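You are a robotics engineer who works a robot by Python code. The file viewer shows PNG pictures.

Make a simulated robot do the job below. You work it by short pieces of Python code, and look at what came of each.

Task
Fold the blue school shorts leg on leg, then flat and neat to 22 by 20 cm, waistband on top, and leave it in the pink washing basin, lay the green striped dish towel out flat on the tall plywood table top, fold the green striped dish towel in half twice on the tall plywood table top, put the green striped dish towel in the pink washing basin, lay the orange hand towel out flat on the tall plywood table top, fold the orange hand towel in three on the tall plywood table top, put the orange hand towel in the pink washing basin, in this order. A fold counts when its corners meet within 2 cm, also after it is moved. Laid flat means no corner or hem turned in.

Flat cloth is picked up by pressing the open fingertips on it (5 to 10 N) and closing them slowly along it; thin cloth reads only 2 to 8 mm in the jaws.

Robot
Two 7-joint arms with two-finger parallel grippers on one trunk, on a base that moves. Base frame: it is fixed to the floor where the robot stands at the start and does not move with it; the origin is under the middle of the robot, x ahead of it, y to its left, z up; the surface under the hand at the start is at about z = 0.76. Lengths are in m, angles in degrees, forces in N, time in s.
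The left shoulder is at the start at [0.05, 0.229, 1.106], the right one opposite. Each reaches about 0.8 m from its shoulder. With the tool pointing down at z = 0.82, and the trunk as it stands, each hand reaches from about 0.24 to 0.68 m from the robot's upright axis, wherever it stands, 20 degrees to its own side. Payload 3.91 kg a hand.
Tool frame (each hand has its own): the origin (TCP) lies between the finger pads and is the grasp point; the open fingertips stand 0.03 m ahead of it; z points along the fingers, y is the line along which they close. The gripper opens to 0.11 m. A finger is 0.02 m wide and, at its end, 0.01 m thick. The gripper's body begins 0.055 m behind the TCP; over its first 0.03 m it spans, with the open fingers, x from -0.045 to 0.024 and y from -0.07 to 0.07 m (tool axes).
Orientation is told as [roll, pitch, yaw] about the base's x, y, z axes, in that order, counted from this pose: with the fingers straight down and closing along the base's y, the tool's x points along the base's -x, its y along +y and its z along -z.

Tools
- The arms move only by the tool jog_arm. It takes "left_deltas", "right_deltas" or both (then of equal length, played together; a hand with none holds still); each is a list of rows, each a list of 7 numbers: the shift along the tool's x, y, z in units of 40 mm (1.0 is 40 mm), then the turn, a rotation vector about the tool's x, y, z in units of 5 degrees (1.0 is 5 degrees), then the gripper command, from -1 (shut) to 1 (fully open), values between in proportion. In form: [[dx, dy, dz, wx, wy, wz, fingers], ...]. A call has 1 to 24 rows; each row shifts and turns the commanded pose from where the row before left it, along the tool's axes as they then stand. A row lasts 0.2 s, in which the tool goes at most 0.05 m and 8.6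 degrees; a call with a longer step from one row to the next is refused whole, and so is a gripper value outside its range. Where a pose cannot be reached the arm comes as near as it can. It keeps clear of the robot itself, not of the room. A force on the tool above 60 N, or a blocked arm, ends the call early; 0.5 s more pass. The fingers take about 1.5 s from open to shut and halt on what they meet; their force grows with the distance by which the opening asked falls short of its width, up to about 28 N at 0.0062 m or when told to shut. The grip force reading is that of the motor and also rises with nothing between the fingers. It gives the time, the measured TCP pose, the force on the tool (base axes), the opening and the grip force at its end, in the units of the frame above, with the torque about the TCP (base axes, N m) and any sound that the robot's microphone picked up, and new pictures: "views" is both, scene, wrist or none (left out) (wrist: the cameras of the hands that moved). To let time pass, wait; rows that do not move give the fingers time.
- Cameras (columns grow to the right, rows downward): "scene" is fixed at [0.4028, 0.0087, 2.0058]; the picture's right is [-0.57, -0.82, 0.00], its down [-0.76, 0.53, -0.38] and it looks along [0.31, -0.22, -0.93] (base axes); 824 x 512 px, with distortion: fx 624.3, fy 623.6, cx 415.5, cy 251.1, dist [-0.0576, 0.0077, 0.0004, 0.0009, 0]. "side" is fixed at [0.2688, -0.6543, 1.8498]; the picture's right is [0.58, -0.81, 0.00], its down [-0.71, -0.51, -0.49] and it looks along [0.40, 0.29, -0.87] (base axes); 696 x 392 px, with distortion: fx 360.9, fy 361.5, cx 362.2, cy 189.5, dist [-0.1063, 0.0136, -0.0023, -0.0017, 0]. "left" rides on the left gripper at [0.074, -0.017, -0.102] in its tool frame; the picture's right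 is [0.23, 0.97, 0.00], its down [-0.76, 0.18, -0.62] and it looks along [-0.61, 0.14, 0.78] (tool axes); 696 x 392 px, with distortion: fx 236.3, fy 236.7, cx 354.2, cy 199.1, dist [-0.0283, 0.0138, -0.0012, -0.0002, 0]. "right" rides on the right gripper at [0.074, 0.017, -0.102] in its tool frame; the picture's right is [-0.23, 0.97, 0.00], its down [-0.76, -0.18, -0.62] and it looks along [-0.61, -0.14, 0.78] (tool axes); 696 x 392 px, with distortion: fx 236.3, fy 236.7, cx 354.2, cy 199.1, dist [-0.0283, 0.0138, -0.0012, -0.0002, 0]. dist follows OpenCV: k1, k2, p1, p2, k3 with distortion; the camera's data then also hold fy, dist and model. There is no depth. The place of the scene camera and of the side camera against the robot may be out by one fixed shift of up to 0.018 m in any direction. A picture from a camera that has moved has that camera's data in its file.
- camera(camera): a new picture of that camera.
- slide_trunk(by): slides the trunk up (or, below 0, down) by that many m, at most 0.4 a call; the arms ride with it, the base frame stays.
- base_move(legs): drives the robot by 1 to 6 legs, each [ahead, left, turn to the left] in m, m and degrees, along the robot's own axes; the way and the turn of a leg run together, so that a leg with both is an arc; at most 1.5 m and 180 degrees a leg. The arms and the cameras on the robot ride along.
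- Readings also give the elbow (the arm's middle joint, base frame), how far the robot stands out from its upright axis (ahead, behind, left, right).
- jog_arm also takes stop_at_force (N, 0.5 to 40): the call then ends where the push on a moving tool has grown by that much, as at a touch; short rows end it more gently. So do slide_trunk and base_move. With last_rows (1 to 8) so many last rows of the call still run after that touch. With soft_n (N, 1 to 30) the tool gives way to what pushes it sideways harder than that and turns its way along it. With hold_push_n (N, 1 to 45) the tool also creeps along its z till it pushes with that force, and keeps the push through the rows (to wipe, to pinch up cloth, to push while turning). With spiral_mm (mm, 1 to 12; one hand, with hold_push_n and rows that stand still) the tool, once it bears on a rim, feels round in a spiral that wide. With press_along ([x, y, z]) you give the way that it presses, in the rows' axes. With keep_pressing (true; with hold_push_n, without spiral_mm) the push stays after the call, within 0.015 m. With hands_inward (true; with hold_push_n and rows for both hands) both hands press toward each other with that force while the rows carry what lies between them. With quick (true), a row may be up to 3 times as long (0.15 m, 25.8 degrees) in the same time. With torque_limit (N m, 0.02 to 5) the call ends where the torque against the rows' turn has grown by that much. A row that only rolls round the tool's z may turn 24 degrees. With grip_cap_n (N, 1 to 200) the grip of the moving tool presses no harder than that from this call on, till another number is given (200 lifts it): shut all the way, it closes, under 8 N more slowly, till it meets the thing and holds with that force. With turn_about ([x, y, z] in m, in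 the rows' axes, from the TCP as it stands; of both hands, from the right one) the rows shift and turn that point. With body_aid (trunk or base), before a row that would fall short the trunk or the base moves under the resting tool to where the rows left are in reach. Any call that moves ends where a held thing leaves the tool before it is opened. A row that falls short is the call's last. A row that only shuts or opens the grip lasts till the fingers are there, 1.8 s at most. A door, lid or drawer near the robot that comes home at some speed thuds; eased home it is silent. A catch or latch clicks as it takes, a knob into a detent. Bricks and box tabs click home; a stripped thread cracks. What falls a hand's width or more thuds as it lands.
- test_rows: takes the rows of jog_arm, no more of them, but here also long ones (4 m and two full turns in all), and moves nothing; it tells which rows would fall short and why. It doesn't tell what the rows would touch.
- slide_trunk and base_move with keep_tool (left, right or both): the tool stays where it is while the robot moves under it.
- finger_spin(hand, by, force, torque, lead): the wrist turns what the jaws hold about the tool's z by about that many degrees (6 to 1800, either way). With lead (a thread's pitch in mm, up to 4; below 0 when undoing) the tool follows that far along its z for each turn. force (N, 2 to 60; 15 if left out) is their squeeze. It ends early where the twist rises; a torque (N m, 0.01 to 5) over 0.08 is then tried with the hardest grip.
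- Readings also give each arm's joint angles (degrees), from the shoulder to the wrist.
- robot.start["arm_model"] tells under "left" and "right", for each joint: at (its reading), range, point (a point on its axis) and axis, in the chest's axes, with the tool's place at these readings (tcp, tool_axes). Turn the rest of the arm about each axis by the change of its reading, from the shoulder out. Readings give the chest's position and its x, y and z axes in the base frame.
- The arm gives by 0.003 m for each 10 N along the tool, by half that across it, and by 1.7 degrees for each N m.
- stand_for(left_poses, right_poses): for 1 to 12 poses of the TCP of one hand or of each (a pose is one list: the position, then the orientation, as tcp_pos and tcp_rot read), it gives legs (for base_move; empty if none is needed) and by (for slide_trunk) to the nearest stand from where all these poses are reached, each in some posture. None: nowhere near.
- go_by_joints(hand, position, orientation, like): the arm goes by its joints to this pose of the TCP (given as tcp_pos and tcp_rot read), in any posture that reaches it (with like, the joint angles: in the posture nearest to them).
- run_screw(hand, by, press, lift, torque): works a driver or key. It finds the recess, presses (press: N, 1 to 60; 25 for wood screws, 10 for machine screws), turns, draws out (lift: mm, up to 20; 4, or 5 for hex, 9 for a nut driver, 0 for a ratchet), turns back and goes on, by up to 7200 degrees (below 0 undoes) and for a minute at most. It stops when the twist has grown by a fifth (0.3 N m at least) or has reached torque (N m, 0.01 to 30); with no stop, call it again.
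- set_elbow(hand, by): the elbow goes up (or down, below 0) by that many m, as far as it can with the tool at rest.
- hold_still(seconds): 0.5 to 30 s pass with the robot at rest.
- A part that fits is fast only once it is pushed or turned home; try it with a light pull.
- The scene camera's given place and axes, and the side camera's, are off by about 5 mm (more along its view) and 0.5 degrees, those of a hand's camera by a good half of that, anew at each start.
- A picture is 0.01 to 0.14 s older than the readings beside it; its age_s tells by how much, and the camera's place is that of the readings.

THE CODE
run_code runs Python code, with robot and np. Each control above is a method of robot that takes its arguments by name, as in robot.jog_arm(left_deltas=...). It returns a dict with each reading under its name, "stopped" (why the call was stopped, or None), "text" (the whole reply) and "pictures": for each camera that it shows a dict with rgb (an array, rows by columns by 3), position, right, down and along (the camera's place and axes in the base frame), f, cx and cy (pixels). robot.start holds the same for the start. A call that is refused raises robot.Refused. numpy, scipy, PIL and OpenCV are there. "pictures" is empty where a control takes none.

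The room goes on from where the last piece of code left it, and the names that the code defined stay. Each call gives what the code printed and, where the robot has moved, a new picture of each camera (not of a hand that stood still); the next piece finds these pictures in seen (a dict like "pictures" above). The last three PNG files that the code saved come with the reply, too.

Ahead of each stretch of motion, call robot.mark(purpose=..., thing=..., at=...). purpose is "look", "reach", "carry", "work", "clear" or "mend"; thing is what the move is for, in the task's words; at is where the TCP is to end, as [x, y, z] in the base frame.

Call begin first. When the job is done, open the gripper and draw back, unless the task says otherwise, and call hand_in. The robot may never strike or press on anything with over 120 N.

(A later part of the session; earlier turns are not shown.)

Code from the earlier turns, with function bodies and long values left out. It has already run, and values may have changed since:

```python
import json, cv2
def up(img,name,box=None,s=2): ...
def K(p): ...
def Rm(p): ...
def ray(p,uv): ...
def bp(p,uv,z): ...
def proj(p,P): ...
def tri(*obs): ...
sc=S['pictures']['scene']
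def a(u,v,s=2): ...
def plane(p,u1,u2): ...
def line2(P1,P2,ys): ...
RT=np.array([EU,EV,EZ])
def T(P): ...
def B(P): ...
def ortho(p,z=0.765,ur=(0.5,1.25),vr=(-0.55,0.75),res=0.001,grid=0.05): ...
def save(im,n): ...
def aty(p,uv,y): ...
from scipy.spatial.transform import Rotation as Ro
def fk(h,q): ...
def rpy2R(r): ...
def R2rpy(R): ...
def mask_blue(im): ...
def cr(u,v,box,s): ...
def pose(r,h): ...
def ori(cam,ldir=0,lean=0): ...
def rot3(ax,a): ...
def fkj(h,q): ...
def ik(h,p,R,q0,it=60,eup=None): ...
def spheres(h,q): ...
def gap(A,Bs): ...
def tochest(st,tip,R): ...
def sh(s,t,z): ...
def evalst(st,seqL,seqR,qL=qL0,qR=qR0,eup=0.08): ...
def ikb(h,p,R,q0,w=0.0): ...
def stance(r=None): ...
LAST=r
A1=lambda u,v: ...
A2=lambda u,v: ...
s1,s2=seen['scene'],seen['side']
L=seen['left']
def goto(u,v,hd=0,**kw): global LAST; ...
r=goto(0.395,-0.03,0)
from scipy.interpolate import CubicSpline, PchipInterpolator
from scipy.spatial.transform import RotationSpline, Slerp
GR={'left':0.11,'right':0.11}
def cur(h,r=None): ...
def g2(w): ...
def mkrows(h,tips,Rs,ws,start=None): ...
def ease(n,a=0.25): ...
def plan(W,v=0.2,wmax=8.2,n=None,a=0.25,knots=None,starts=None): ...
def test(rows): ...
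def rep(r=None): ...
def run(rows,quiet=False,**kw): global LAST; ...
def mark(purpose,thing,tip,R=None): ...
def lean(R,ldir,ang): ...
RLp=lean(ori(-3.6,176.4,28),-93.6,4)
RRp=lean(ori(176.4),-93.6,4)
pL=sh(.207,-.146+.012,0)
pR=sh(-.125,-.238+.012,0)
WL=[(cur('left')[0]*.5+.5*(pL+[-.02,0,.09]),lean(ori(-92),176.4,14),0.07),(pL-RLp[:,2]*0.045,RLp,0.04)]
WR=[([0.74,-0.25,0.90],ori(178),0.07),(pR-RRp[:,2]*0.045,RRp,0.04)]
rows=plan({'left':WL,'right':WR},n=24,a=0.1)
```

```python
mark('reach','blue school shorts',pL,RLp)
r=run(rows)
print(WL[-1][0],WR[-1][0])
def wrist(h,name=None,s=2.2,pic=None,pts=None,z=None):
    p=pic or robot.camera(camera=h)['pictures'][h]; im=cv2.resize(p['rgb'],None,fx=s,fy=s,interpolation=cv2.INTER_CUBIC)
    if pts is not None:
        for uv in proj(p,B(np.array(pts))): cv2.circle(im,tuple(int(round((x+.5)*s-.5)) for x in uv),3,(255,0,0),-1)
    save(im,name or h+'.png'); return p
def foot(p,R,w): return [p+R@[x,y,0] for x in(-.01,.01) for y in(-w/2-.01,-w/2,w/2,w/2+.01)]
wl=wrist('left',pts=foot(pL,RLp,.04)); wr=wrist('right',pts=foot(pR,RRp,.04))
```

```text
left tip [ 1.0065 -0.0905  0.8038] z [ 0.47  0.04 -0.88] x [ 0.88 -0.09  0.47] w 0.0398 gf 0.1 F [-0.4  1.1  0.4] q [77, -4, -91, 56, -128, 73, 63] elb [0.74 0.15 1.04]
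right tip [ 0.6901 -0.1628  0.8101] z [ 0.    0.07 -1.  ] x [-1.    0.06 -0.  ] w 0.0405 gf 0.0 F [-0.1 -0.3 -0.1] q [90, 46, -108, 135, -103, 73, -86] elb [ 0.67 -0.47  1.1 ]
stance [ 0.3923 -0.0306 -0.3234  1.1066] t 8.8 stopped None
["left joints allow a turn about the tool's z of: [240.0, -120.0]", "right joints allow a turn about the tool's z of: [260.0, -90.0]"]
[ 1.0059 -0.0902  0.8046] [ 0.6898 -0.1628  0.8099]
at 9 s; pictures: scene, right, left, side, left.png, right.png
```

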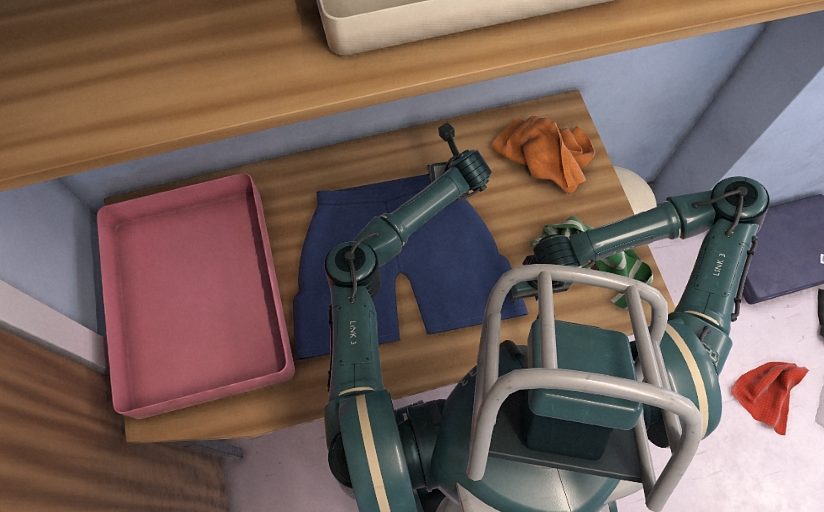

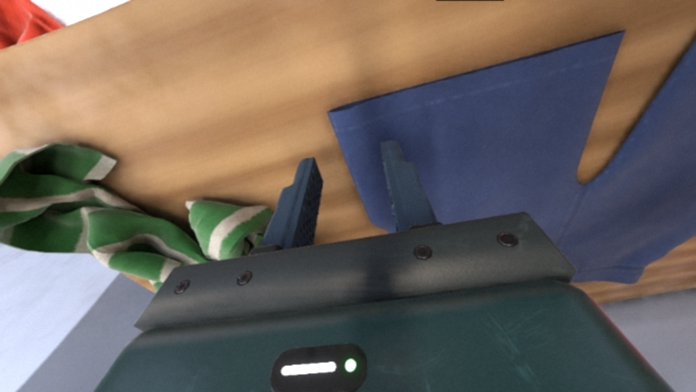

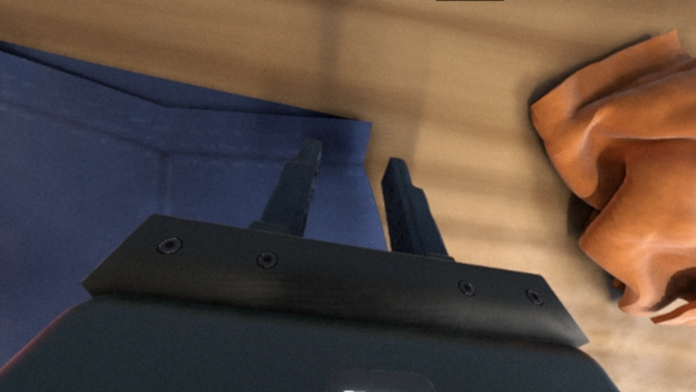

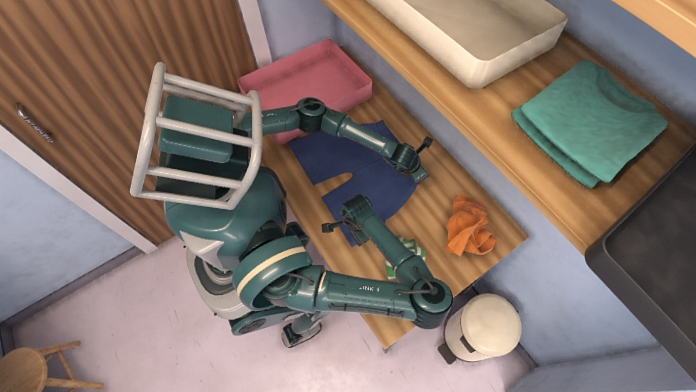

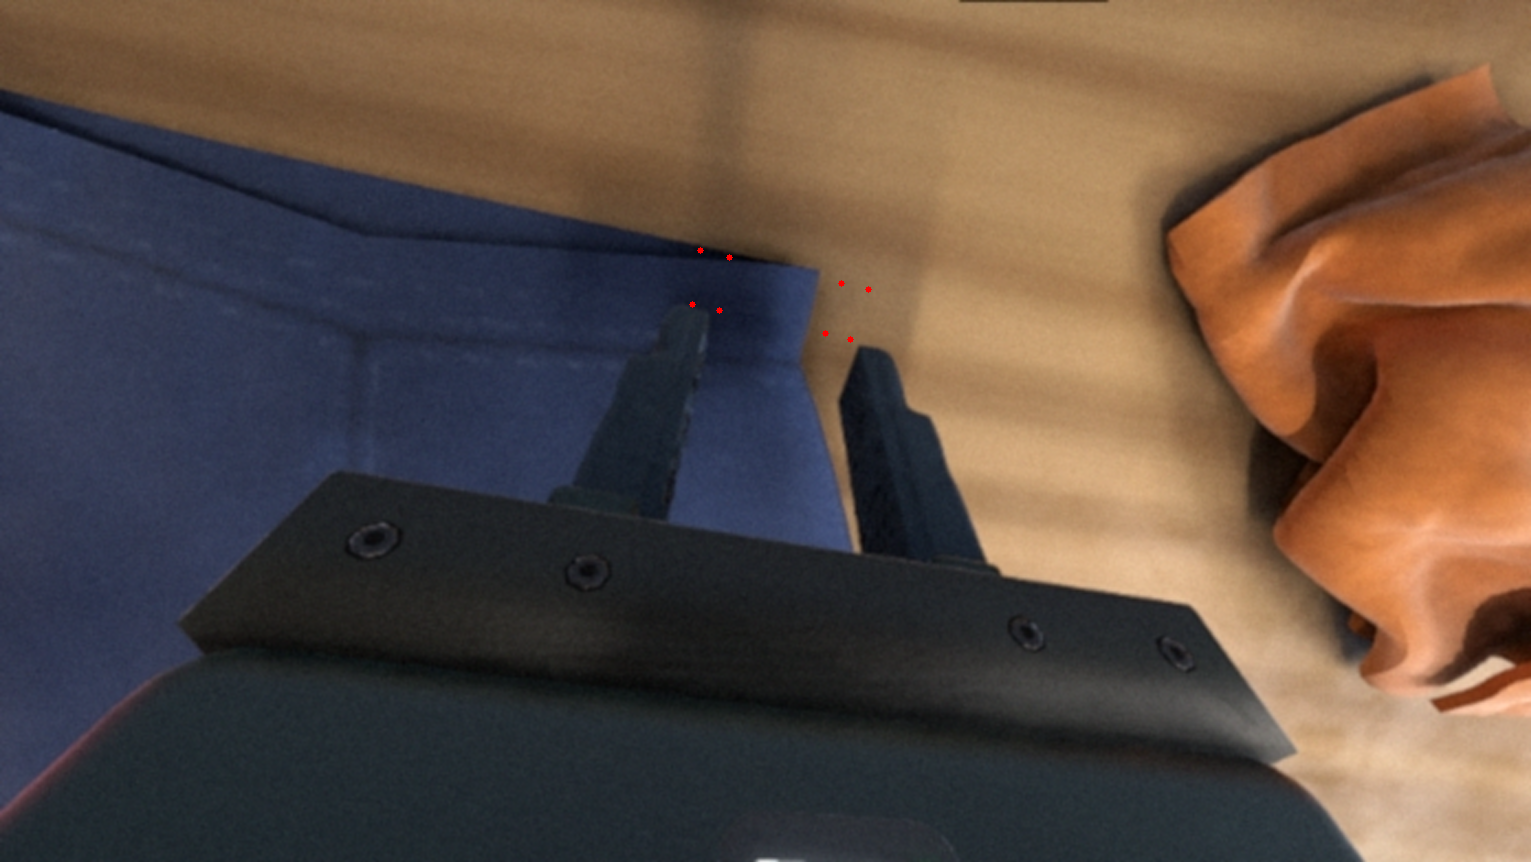

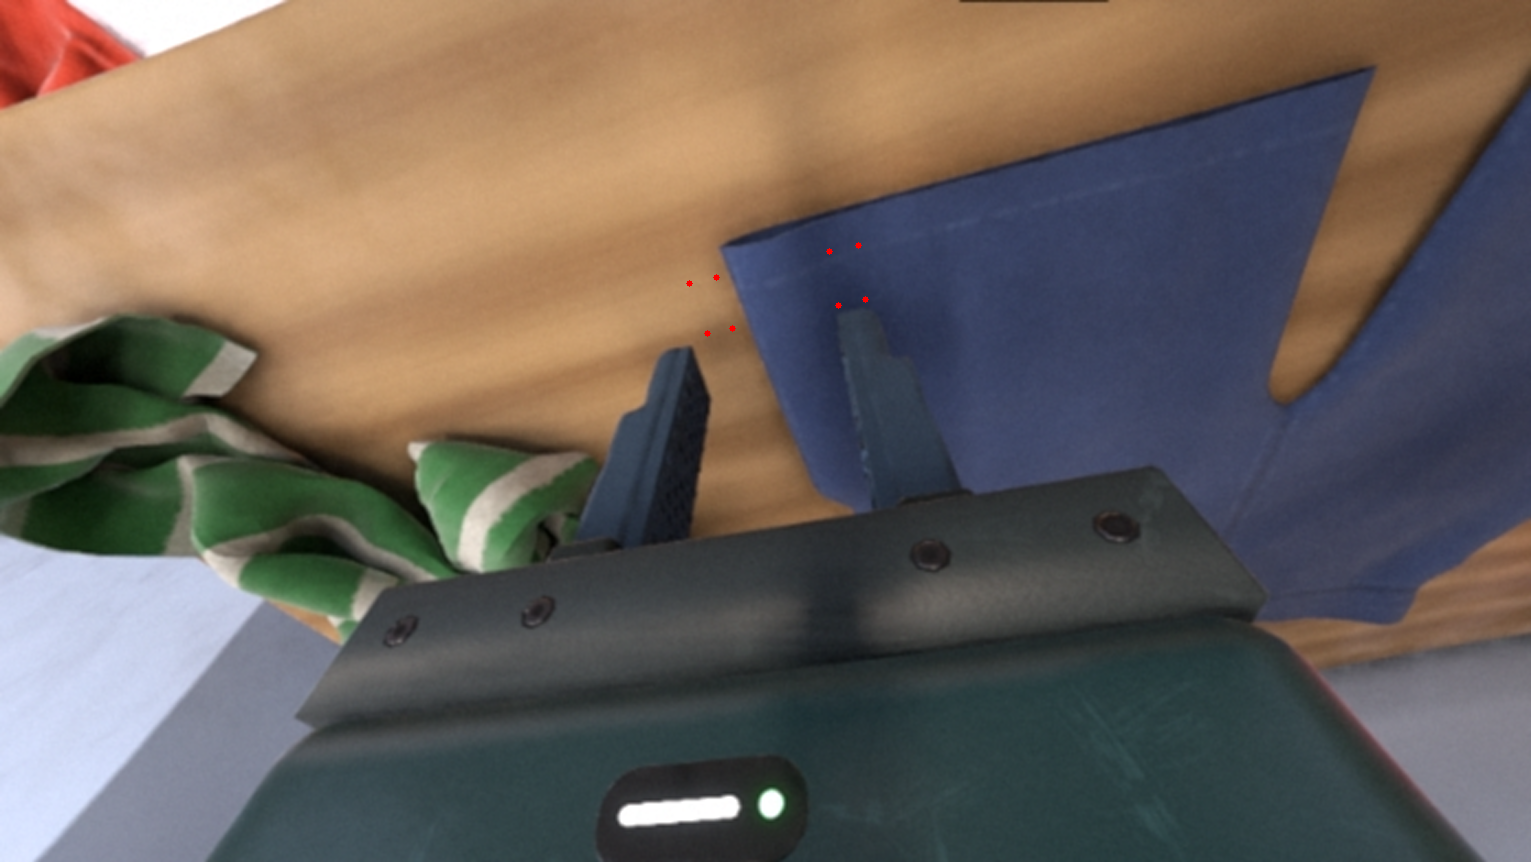

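```python
rows=plan({'left':[(pL-RLp[:,2]*0.013+[-.002,0,0],RLp,.04)],'right':[(pR-RRp[:,2]*0.008,RRp,.04)]},v=0.05,a=0)
r=run(rows,stop_at_force=4)
def still(hs,ws): return {h:[[0,0,0,0,0,0,g2(w)] for w in ws] for h in hs}
r=run(still(('left','right'),[.04]*5),hold_push_n=7)
```

```text
left tip [ 1.019  -0.0891  0.7771] z [ 0.47  0.03 -0.88] x [ 0.88 -0.09  0.47] w 0.0398 gf 0.0 F [-0.4  1.4  0. ] q [75, -6, -91, 49, -128, 68, 59] elb [0.74 0.14 1.02]
right tip [ 0.6899 -0.1604  0.7732] z [ 0.01  0.07 -1.  ] x [-1.    0.06 -0.  ] w 0.0405 gf 0.2 F [ 0.  -0.4  0.3] q [86, 44, -112, 132, -110, 70, -85] elb [ 0.67 -0.46  1.08]
stance [ 0.3924 -0.0304 -0.3234  1.1061] t 10.9 stopped None
["left joints allow a turn about the tool's z of: [240.0, -120.0]", "right joints allow a turn about the tool's z of: [280.0, -90.0]"]
left tip [ 1.023  -0.0891  0.7688] z [ 0.47  0.02 -0.88] x [ 0.88 -0.09  0.47] w 0.0398 gf 0.1 F [-4.1  2.2  6.6] q [74, -8, -91, 46, -128, 66, 58] elb [0.74 0.14 1.02]
right tip [ 0.6895 -0.16    0.7616] z [ 0.01  0.07 -1.  ] x [-1.    0.06 -0.  ] w 0.0405 gf 0.1 F [ 0.2 -0.2 -0.1] q [84, 43, -113, 131, -112, 69, -85] elb [ 0.68 -0.46  1.08]
stance [ 0.3916 -0.0303 -0.3181  1.1062] t 12.2 stopped None
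["left joints allow a turn about the tool's z of: [230.0, -130.0]", "right joints allow a turn about the tool's z of: [280.0, -100.0]"]
at 12 s; pictures: scene, right, left, side
```

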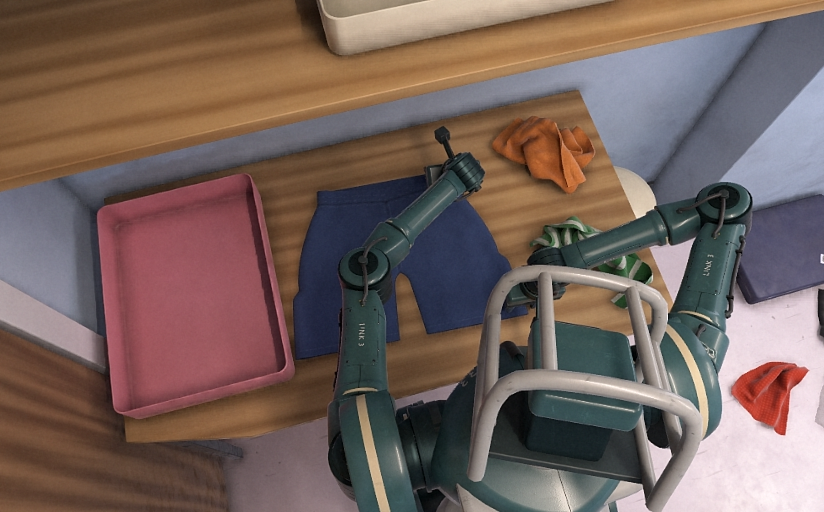

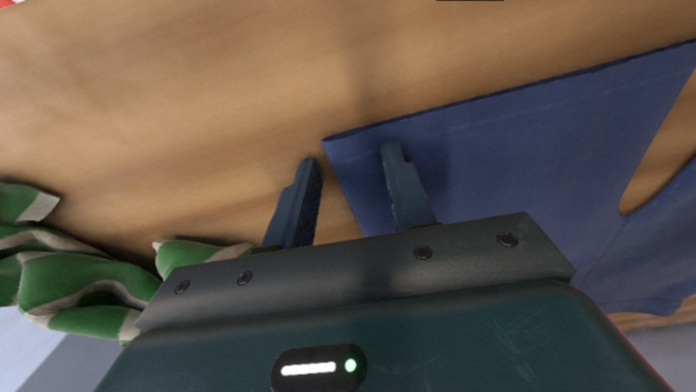

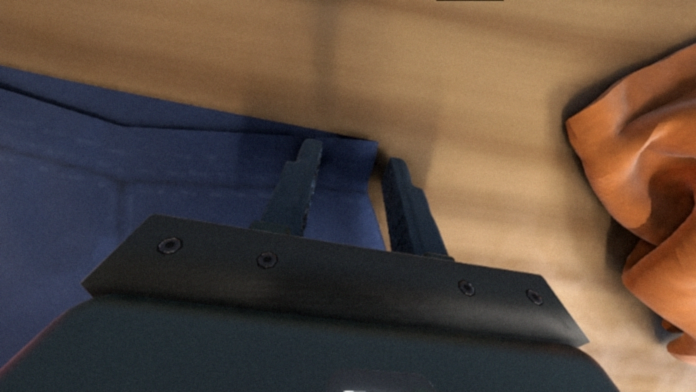

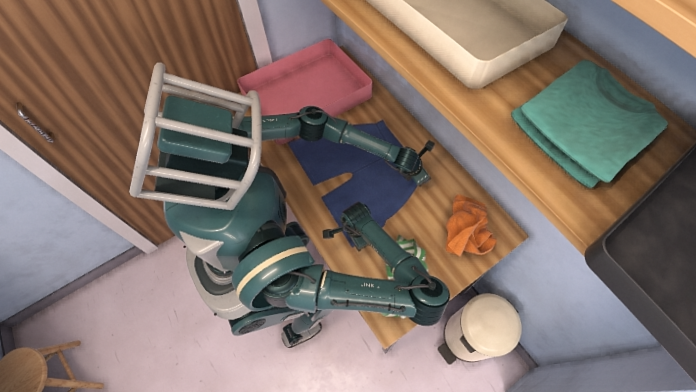

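```python
r=run(still(('left','right'),[.04]*4),hold_push_n=7)
if T(r['right_force'])[2]>4:
    r=run(still(('left','right'),[.04,.035,.03,.025,.02,.015,.01,.005,0,0,0]),hold_push_n=7)
def zoom(h,name=None,pic=None,box=(230,60,480,260),s=5,gam=0.7):
    p=pic or robot.camera(camera=h)['pictures'][h]; im=(255*(p['rgb']/255.)**gam).astype(np.uint8); up(im,name or h+'.png',box,s); return p
zoom('left');zoom('right')
```

```text
left tip [ 1.023  -0.0891  0.7688] z [ 0.47  0.02 -0.88] x [ 0.88 -0.09  0.47] w 0.0398 gf 0.0 F [-3.3  2.1  6.4] q [74, -8, -91, 46, -128, 66, 58] elb [0.74 0.14 1.02]
right tip [ 0.6892 -0.1592  0.7581] z [ 0.    0.06 -1.  ] x [-1.    0.06  0.  ] w 0.0405 gf 0.1 F [-1.  -0.5  8.2] q [84, 43, -113, 130, -112, 69, -85] elb [ 0.68 -0.46  1.07]
stance [ 0.3914 -0.0302 -0.3234  1.1062] t 13.3 stopped None
["left joints allow a turn about the tool's z of: [230.0, -130.0]", "right joints allow a turn about the tool's z of: [290.0, -100.0]"]
left tip [ 1.0248 -0.089   0.7696] z [ 0.48  0.03 -0.88] x [ 0.88 -0.09  0.47] w 0.0041 gf 27.9 F [-1.2  2.2  7.1] q [74, -8, -92, 45, -128, 66, 58] elb [0.74 0.13 1.02]
right tip [ 0.69   -0.1586  0.7582] z [ 0.01  0.07 -1.  ] x [-1.    0.06 -0.01] w 0.0027 gf 28.1 F [ 1.5 -0.7  7.1] q [84, 43, -113, 130, -113, 69, -85] elb [ 0.68 -0.46  1.07]
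stance [ 0.3916 -0.0302 -0.3234  1.1061] t 17.1 stopped None
["left joints allow a turn about the tool's z of: [230.0, -130.0]", "right joints allow a turn about the tool's z of: [290.0, -100.0]"]
at 17 s; pictures: scene, right, left, side, left.png, right.png
```

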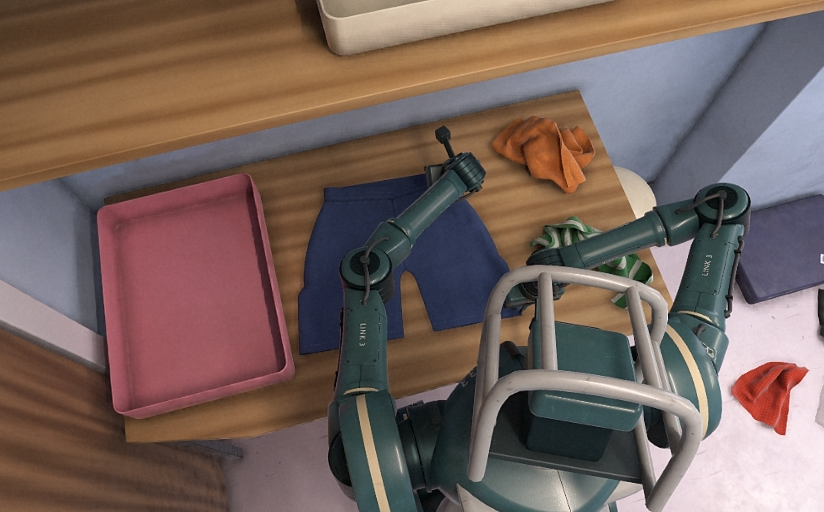

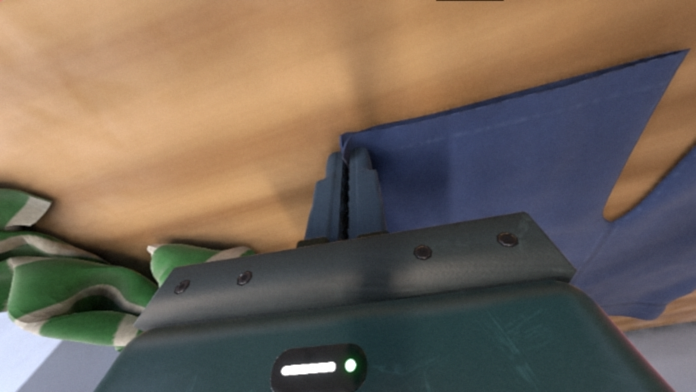

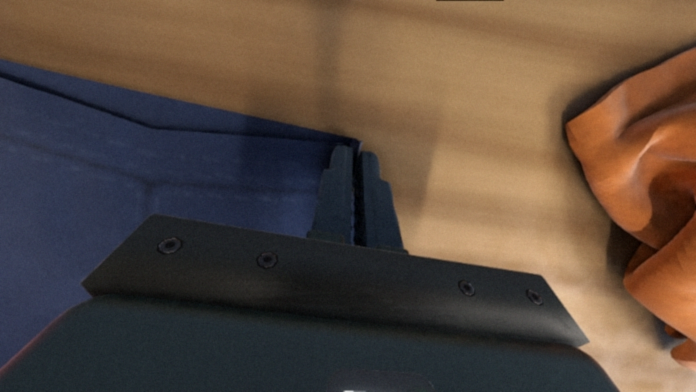

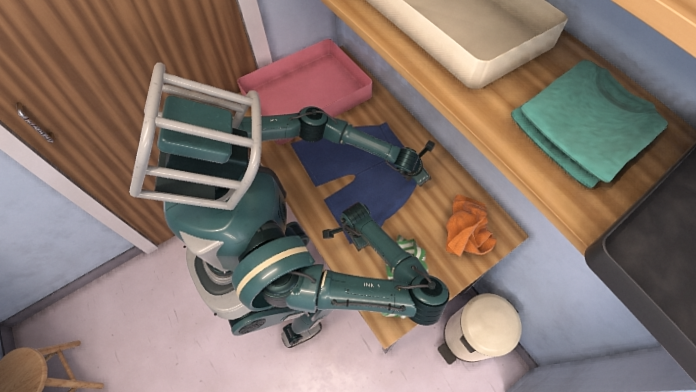

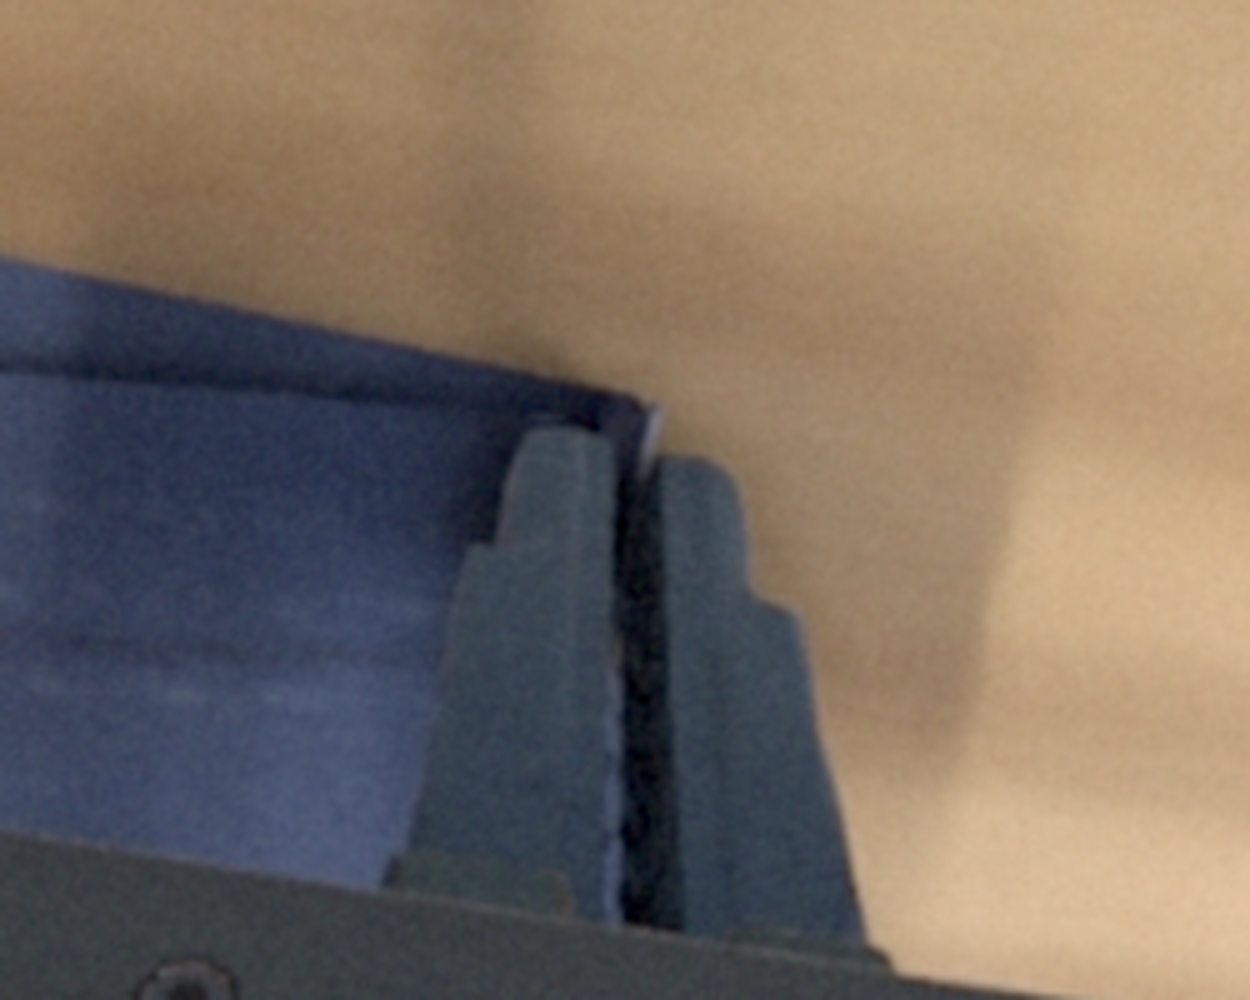

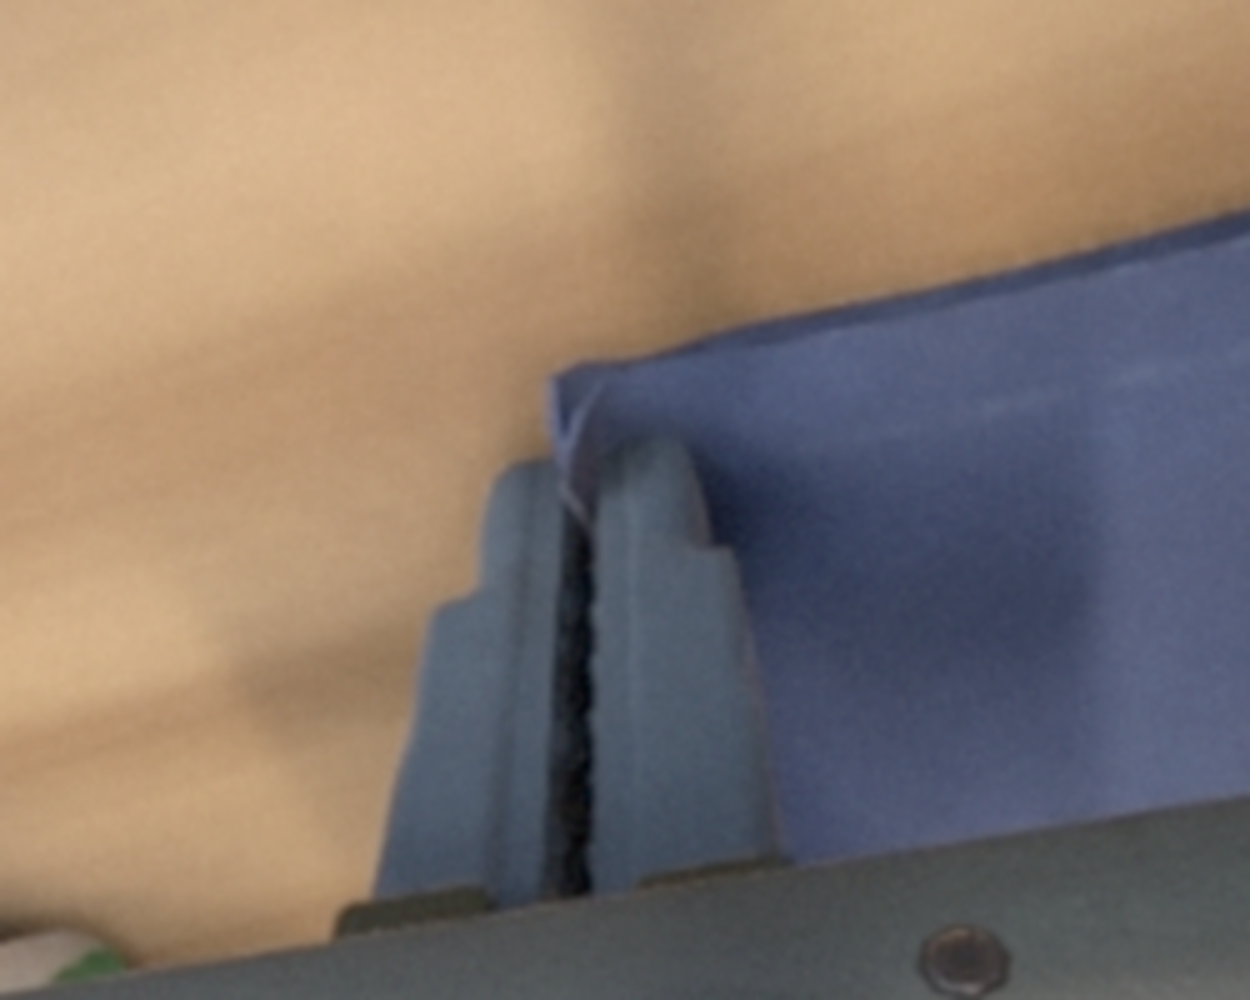

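```python
ZT=0.760
def cam(n): return robot.camera(camera=n)['pictures'][n]
def top(p,name,ur,vr,z=None,res=0.0005,gam=0.8,grid=0.02,marks=None):
    im=ortho(p,ZT+0.004 if z is None else z,ur,vr,res,0); im=(255*(im/255.)**gam).astype(np.uint8); ov=im.copy()
    us=np.arange(np.ceil(ur[0]/grid-1e-6)*grid,ur[1],grid); vs=np.arange(np.ceil(vr[0]/grid-1e-6)*grid,vr[1],grid)
    for u in us: y=int(round((ur[1]-u)/res)); cv2.line(ov,(0,y),(im.shape[1],y),(255,255,255),1)
    for v in vs: x=int(round((vr[1]-v)/res)); cv2.line(ov,(x,0),(x,im.shape[0]),(255,255,255),1)
    im=cv2.addWeighted(im,0.85,ov,0.15,0)
    for u in us: cv2.putText(im,'%.0f'%(u*100),(2,int(round((ur[1]-u)/res))+4),0,0.45,(255,255,0),1,cv2.LINE_AA)
    for v in vs: cv2.putText(im,'%.0f'%(v*100),(int(round((vr[1]-v)/res))-10,12),0,0.45,(255,255,0),1,cv2.LINE_AA)
    for m in (marks if marks is not None else []): cv2.circle(im,(int(round((vr[1]-m[1])/res)),int(round((ur[1]-m[0])/res))),3,(255,0,0),-1)
    if name: save(im,name)
    return im
def side():
    p=dict(cam('side')); p['position']=np.array(p['position'])+B([-0.006,-0.003,0]); return p
top(cam('scene'),'a.png',(0.62,1.10),(-0.24,0.36)); top(side(),'b.png',(0.62,1.10),(-0.24,0.36))
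```

```text
at 17 s; pictures: a.png, b.png
```

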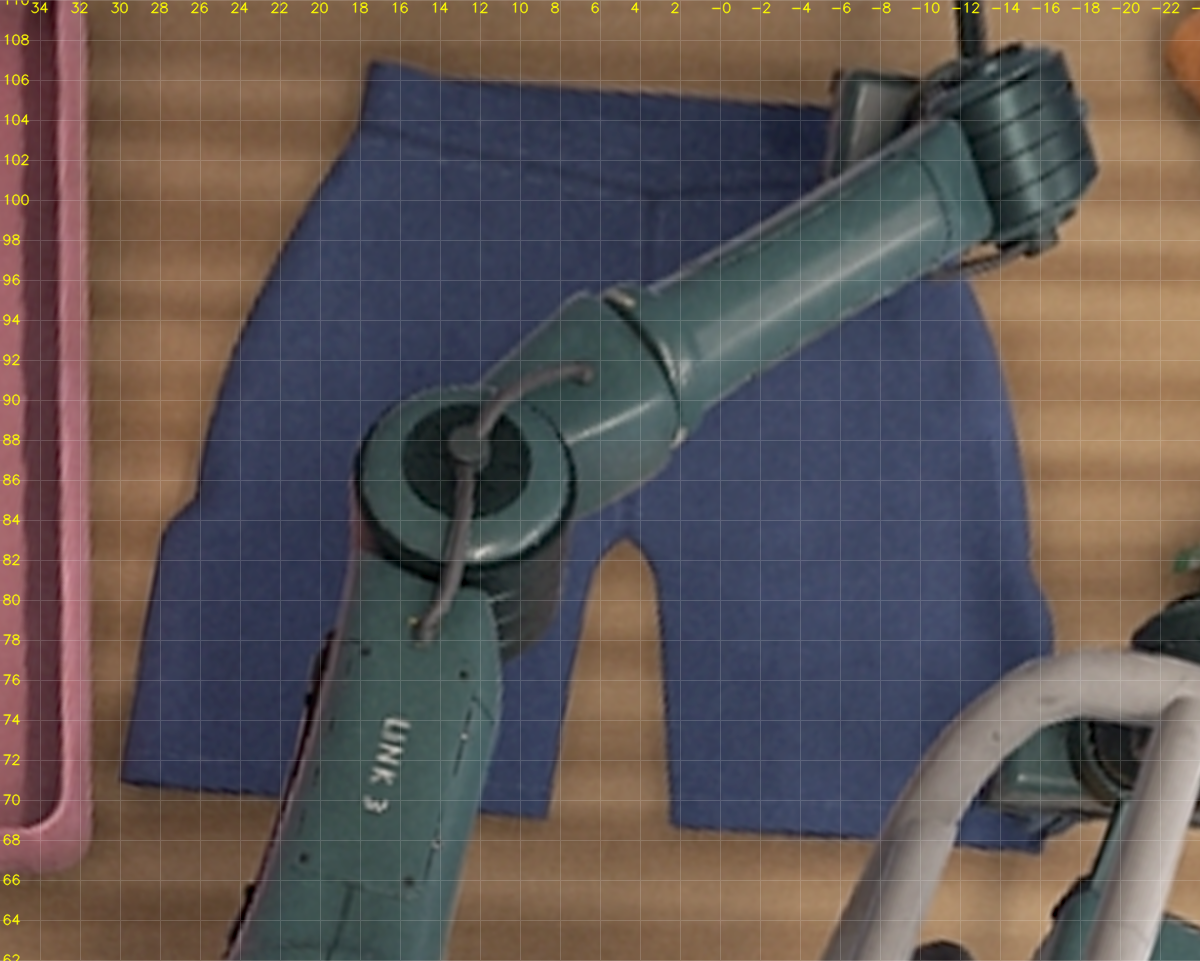

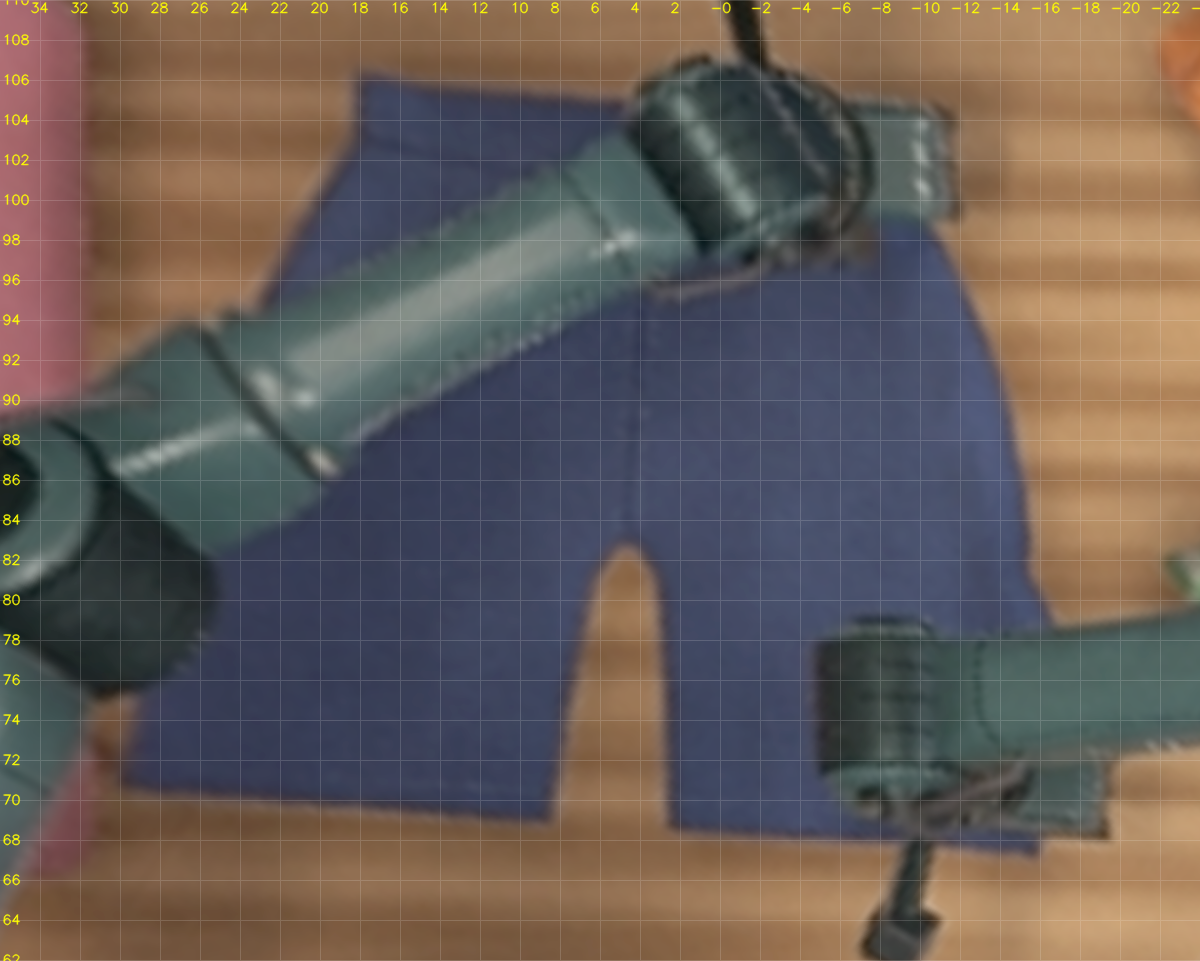

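```python
an=np.radians(-4.3); ES=np.array([np.cos(an),np.sin(an)]); ET=np.array([-np.sin(an),np.cos(an)]); O=np.array([0.830,0.044])
def st_(p): d=np.array(p[:2])-O; return d@ES,d@ET
tl,Rl=cur('left'); tr_,Rr=cur('right'); sL,tL=st_(tl); sR,tR=st_(tr_); print(sL,tL,sR,tR)
O=O-0.033*ET
RL1=ori(-4.3,175.7,28); RR1=ori(175.7)
WL=[(sh(sL,tL+0.004,0.020),None,0),(sh(sL,tL+0.012,0.040),None,0),(sh(sL-.001,-0.088,0.064),None,0),(sh(sL-.002,-0.06,0.088),RL1,0)]
WR=[(sh(sR,tR+0.004,0.012),None,0),(sh(sR,tR+0.016,0.045),None,0),(sh(sR+.001,-0.135,0.115),None,0),(sh(sR+.002,-0.06,0.174),RR1,0)]
rows=plan({'left':WL,'right':WR},v=0.10); test(rows)
for i in range(0,len(rows['left']),3): print(plan.tr['left'][0][i],plan.tr['right'][0][i],np.linalg.norm(plan.tr['left'][0][i]-plan.tr['right'][0][i]))
print(np.linalg.norm(tl-tr_))
```

```text
0.20422337631949128 -0.11799116967676247 -0.12437569141133271 -0.212536029069474
15 rows: every row is in reach
[ 1.0242 -0.0972  0.771 ] [ 0.6894 -0.167   0.7596] 0.34217681596108906
[ 1.023  -0.1132  0.7937] [ 0.6883 -0.1811  0.7931] 0.34149991305370375
[ 1.0234 -0.1005  0.8143] [ 0.6915 -0.1456  0.8447] 0.3364075169128451
[ 1.0237 -0.0871  0.829 ] [ 0.6957 -0.1001  0.888 ] 0.33359304610744855
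[ 1.0244 -0.0697  0.8437] [ 0.6997 -0.054   0.9242] 0.33489938789412765
0.3421198170846342
at 17 s; pictures: scene, side
```

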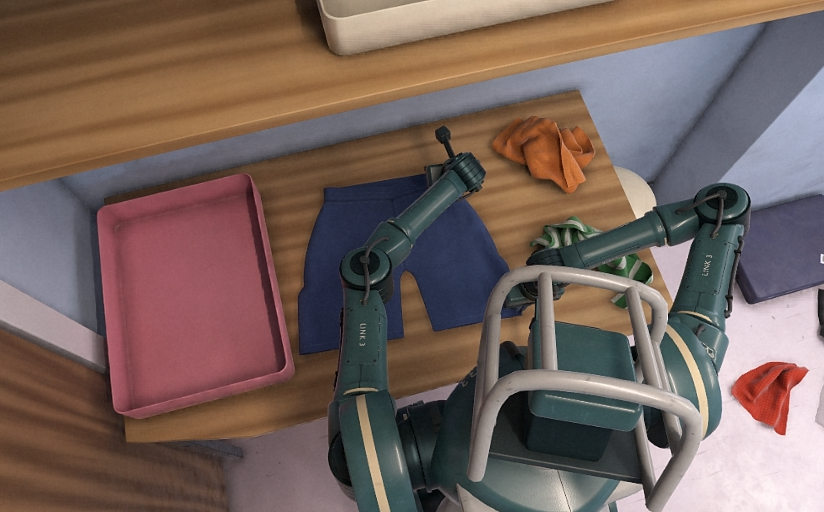

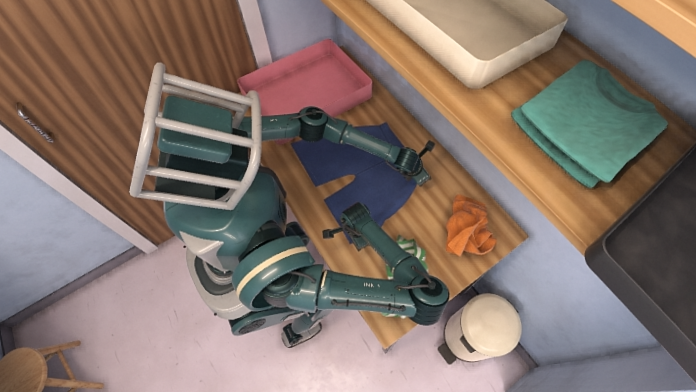

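```python
WL=[(tl+[0,-.002,.008],None,0)]+WL; WR=[(tr_+[0,-.002,.009],None,0)]+WR
WR[1]=(sh(sR,tR+0.004,0.018),None,0); WL[1]=(sh(sL,tL+0.004,0.024),None,0)
rows=plan({'left':WL,'right':WR},v=0.08)
mark('work','blue school shorts',WR[-1][0],RR1)
r=run(rows)
top(cam('scene'),'a.png',(0.62,1.10),(-0.24,0.36))
```

```text
left tip [ 1.025  -0.0635  0.8442] z [ 0.46 -0.04 -0.89] x [ 0.88 -0.06  0.46] w 0.0041 gf 28.0 F [-0.6  1.3  0. ] q [80, 3, -86, 61, -123, 72, 58] elb [0.75 0.19 1.05]
right tip [ 0.7024 -0.0399  0.9304] z [-0. -0. -1.] x [-1.    0.07  0.  ] w 0.0027 gf 28.0 F [ 0.5 -0.1 -0.4] q [103, 18, -93, 119, -78, 85, -76] elb [ 0.73 -0.34  1.17]
stance [ 0.3923 -0.0302 -0.3234  1.1046] t 21.1 stopped None
["left joints allow a turn about the tool's z of: [230.0, -130.0]", "right joints allow a turn about the tool's z of: [300.0, -90.0]"]
at 21 s; pictures: scene, right, left, side, a.png
```

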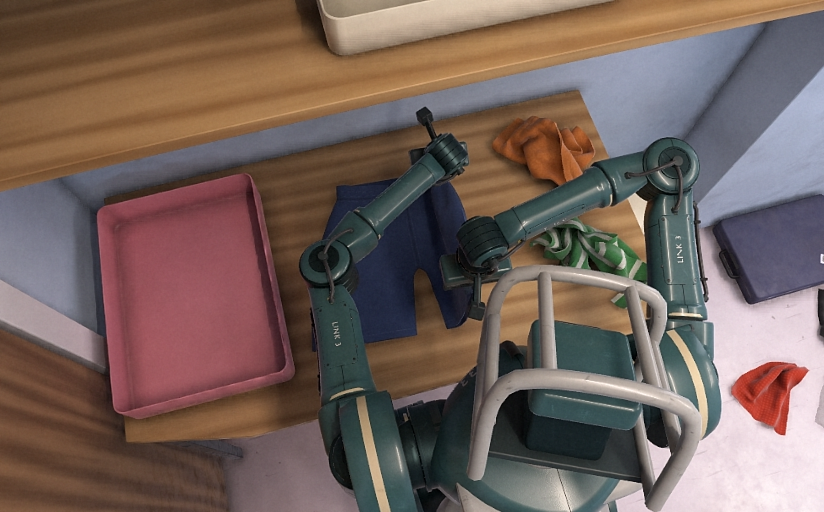

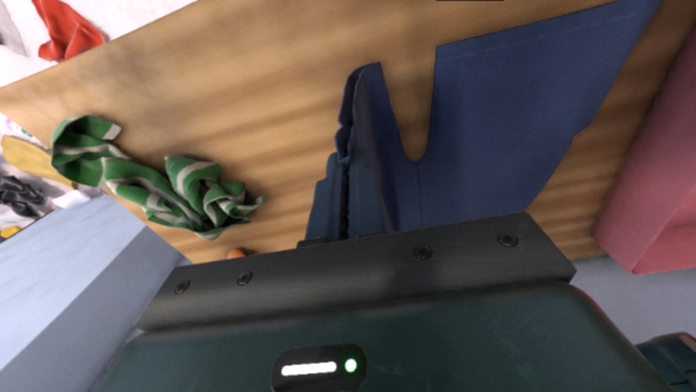

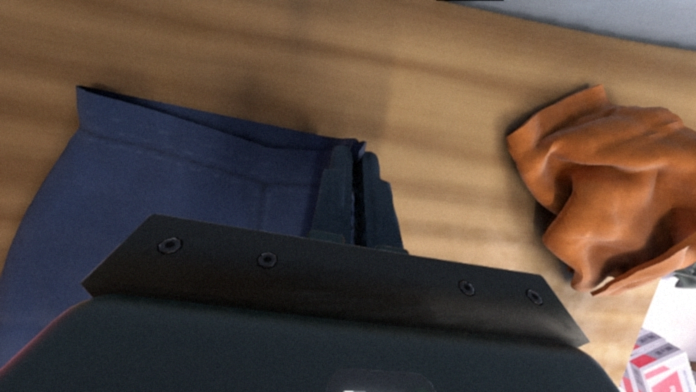

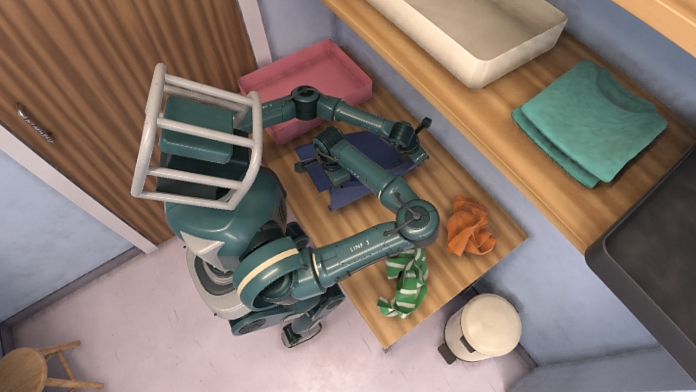

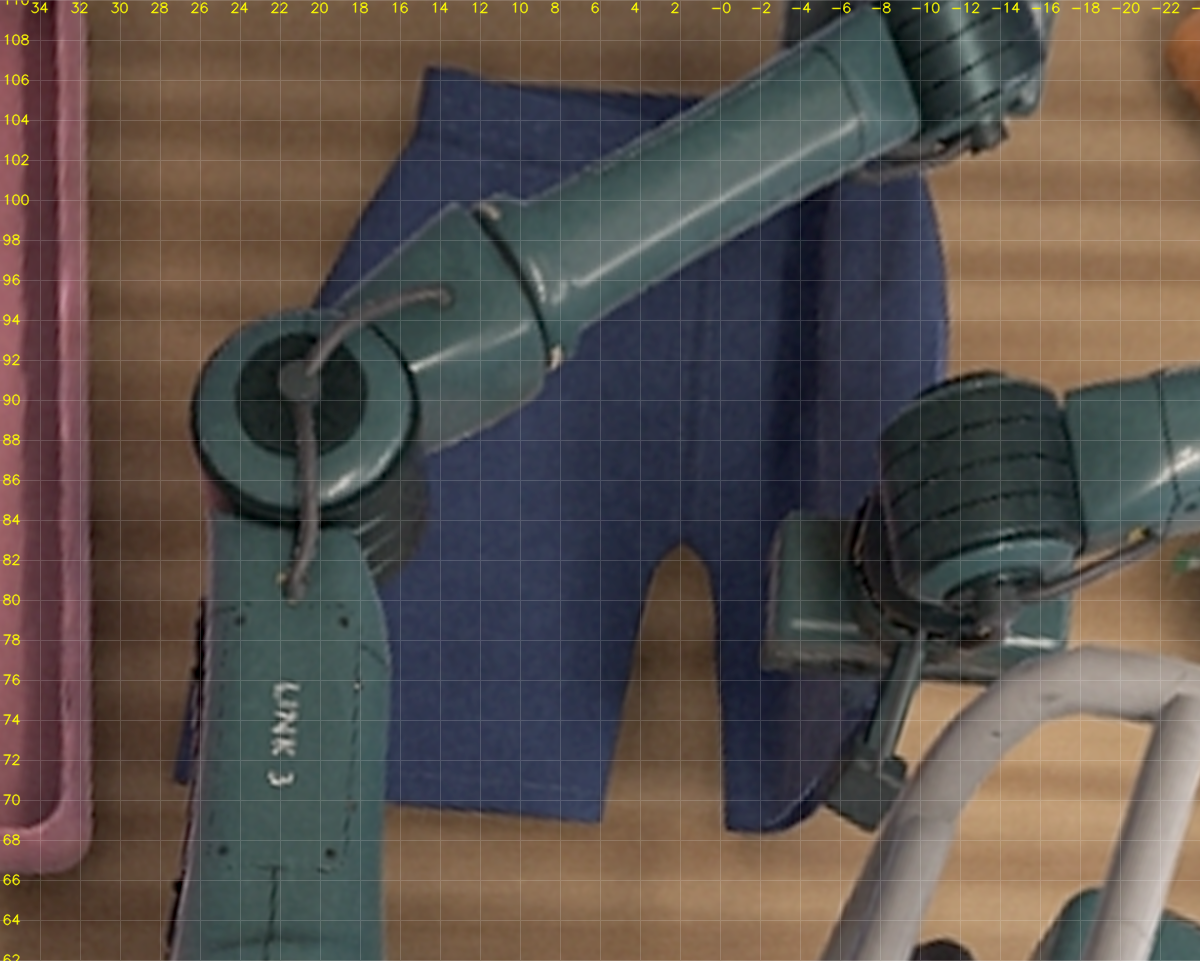

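```python
O=np.array([0.829,0.017])
mark('work','blue school shorts',cur('right')[0]+[0.005,0.12,0])
r=goto(0.397,0.09,0); rep()
top(cam('scene'),'a.png',(0.62,1.10),(-0.24,0.36))
```

```text
base [0.004 0.12 ] 0.3 -> [0.3968 0.0901 0.1749 1.1047] None
left tip [1.0293 0.0624 0.8438] z [ 0.46 -0.04 -0.89] x [ 0.88 -0.06  0.46] w 0.0041 gf 28.1 F [-0.8  1.5  0. ] q [80, 3, -86, 61, -123, 72, 58] elb [0.75 0.31 1.05]
right tip [0.707  0.0832 0.9303] z [-0. -0. -1.] x [-1.    0.06  0.  ] w 0.0027 gf 28.3 F [ 0.4  0.  -0.7] q [103, 18, -93, 119, -78, 85, -76] elb [ 0.74 -0.21  1.17]
stance [0.3968 0.0901 0.1749 1.1047] t 23.2 stopped None
at 23 s; pictures: scene, right, left, side, a.png
```

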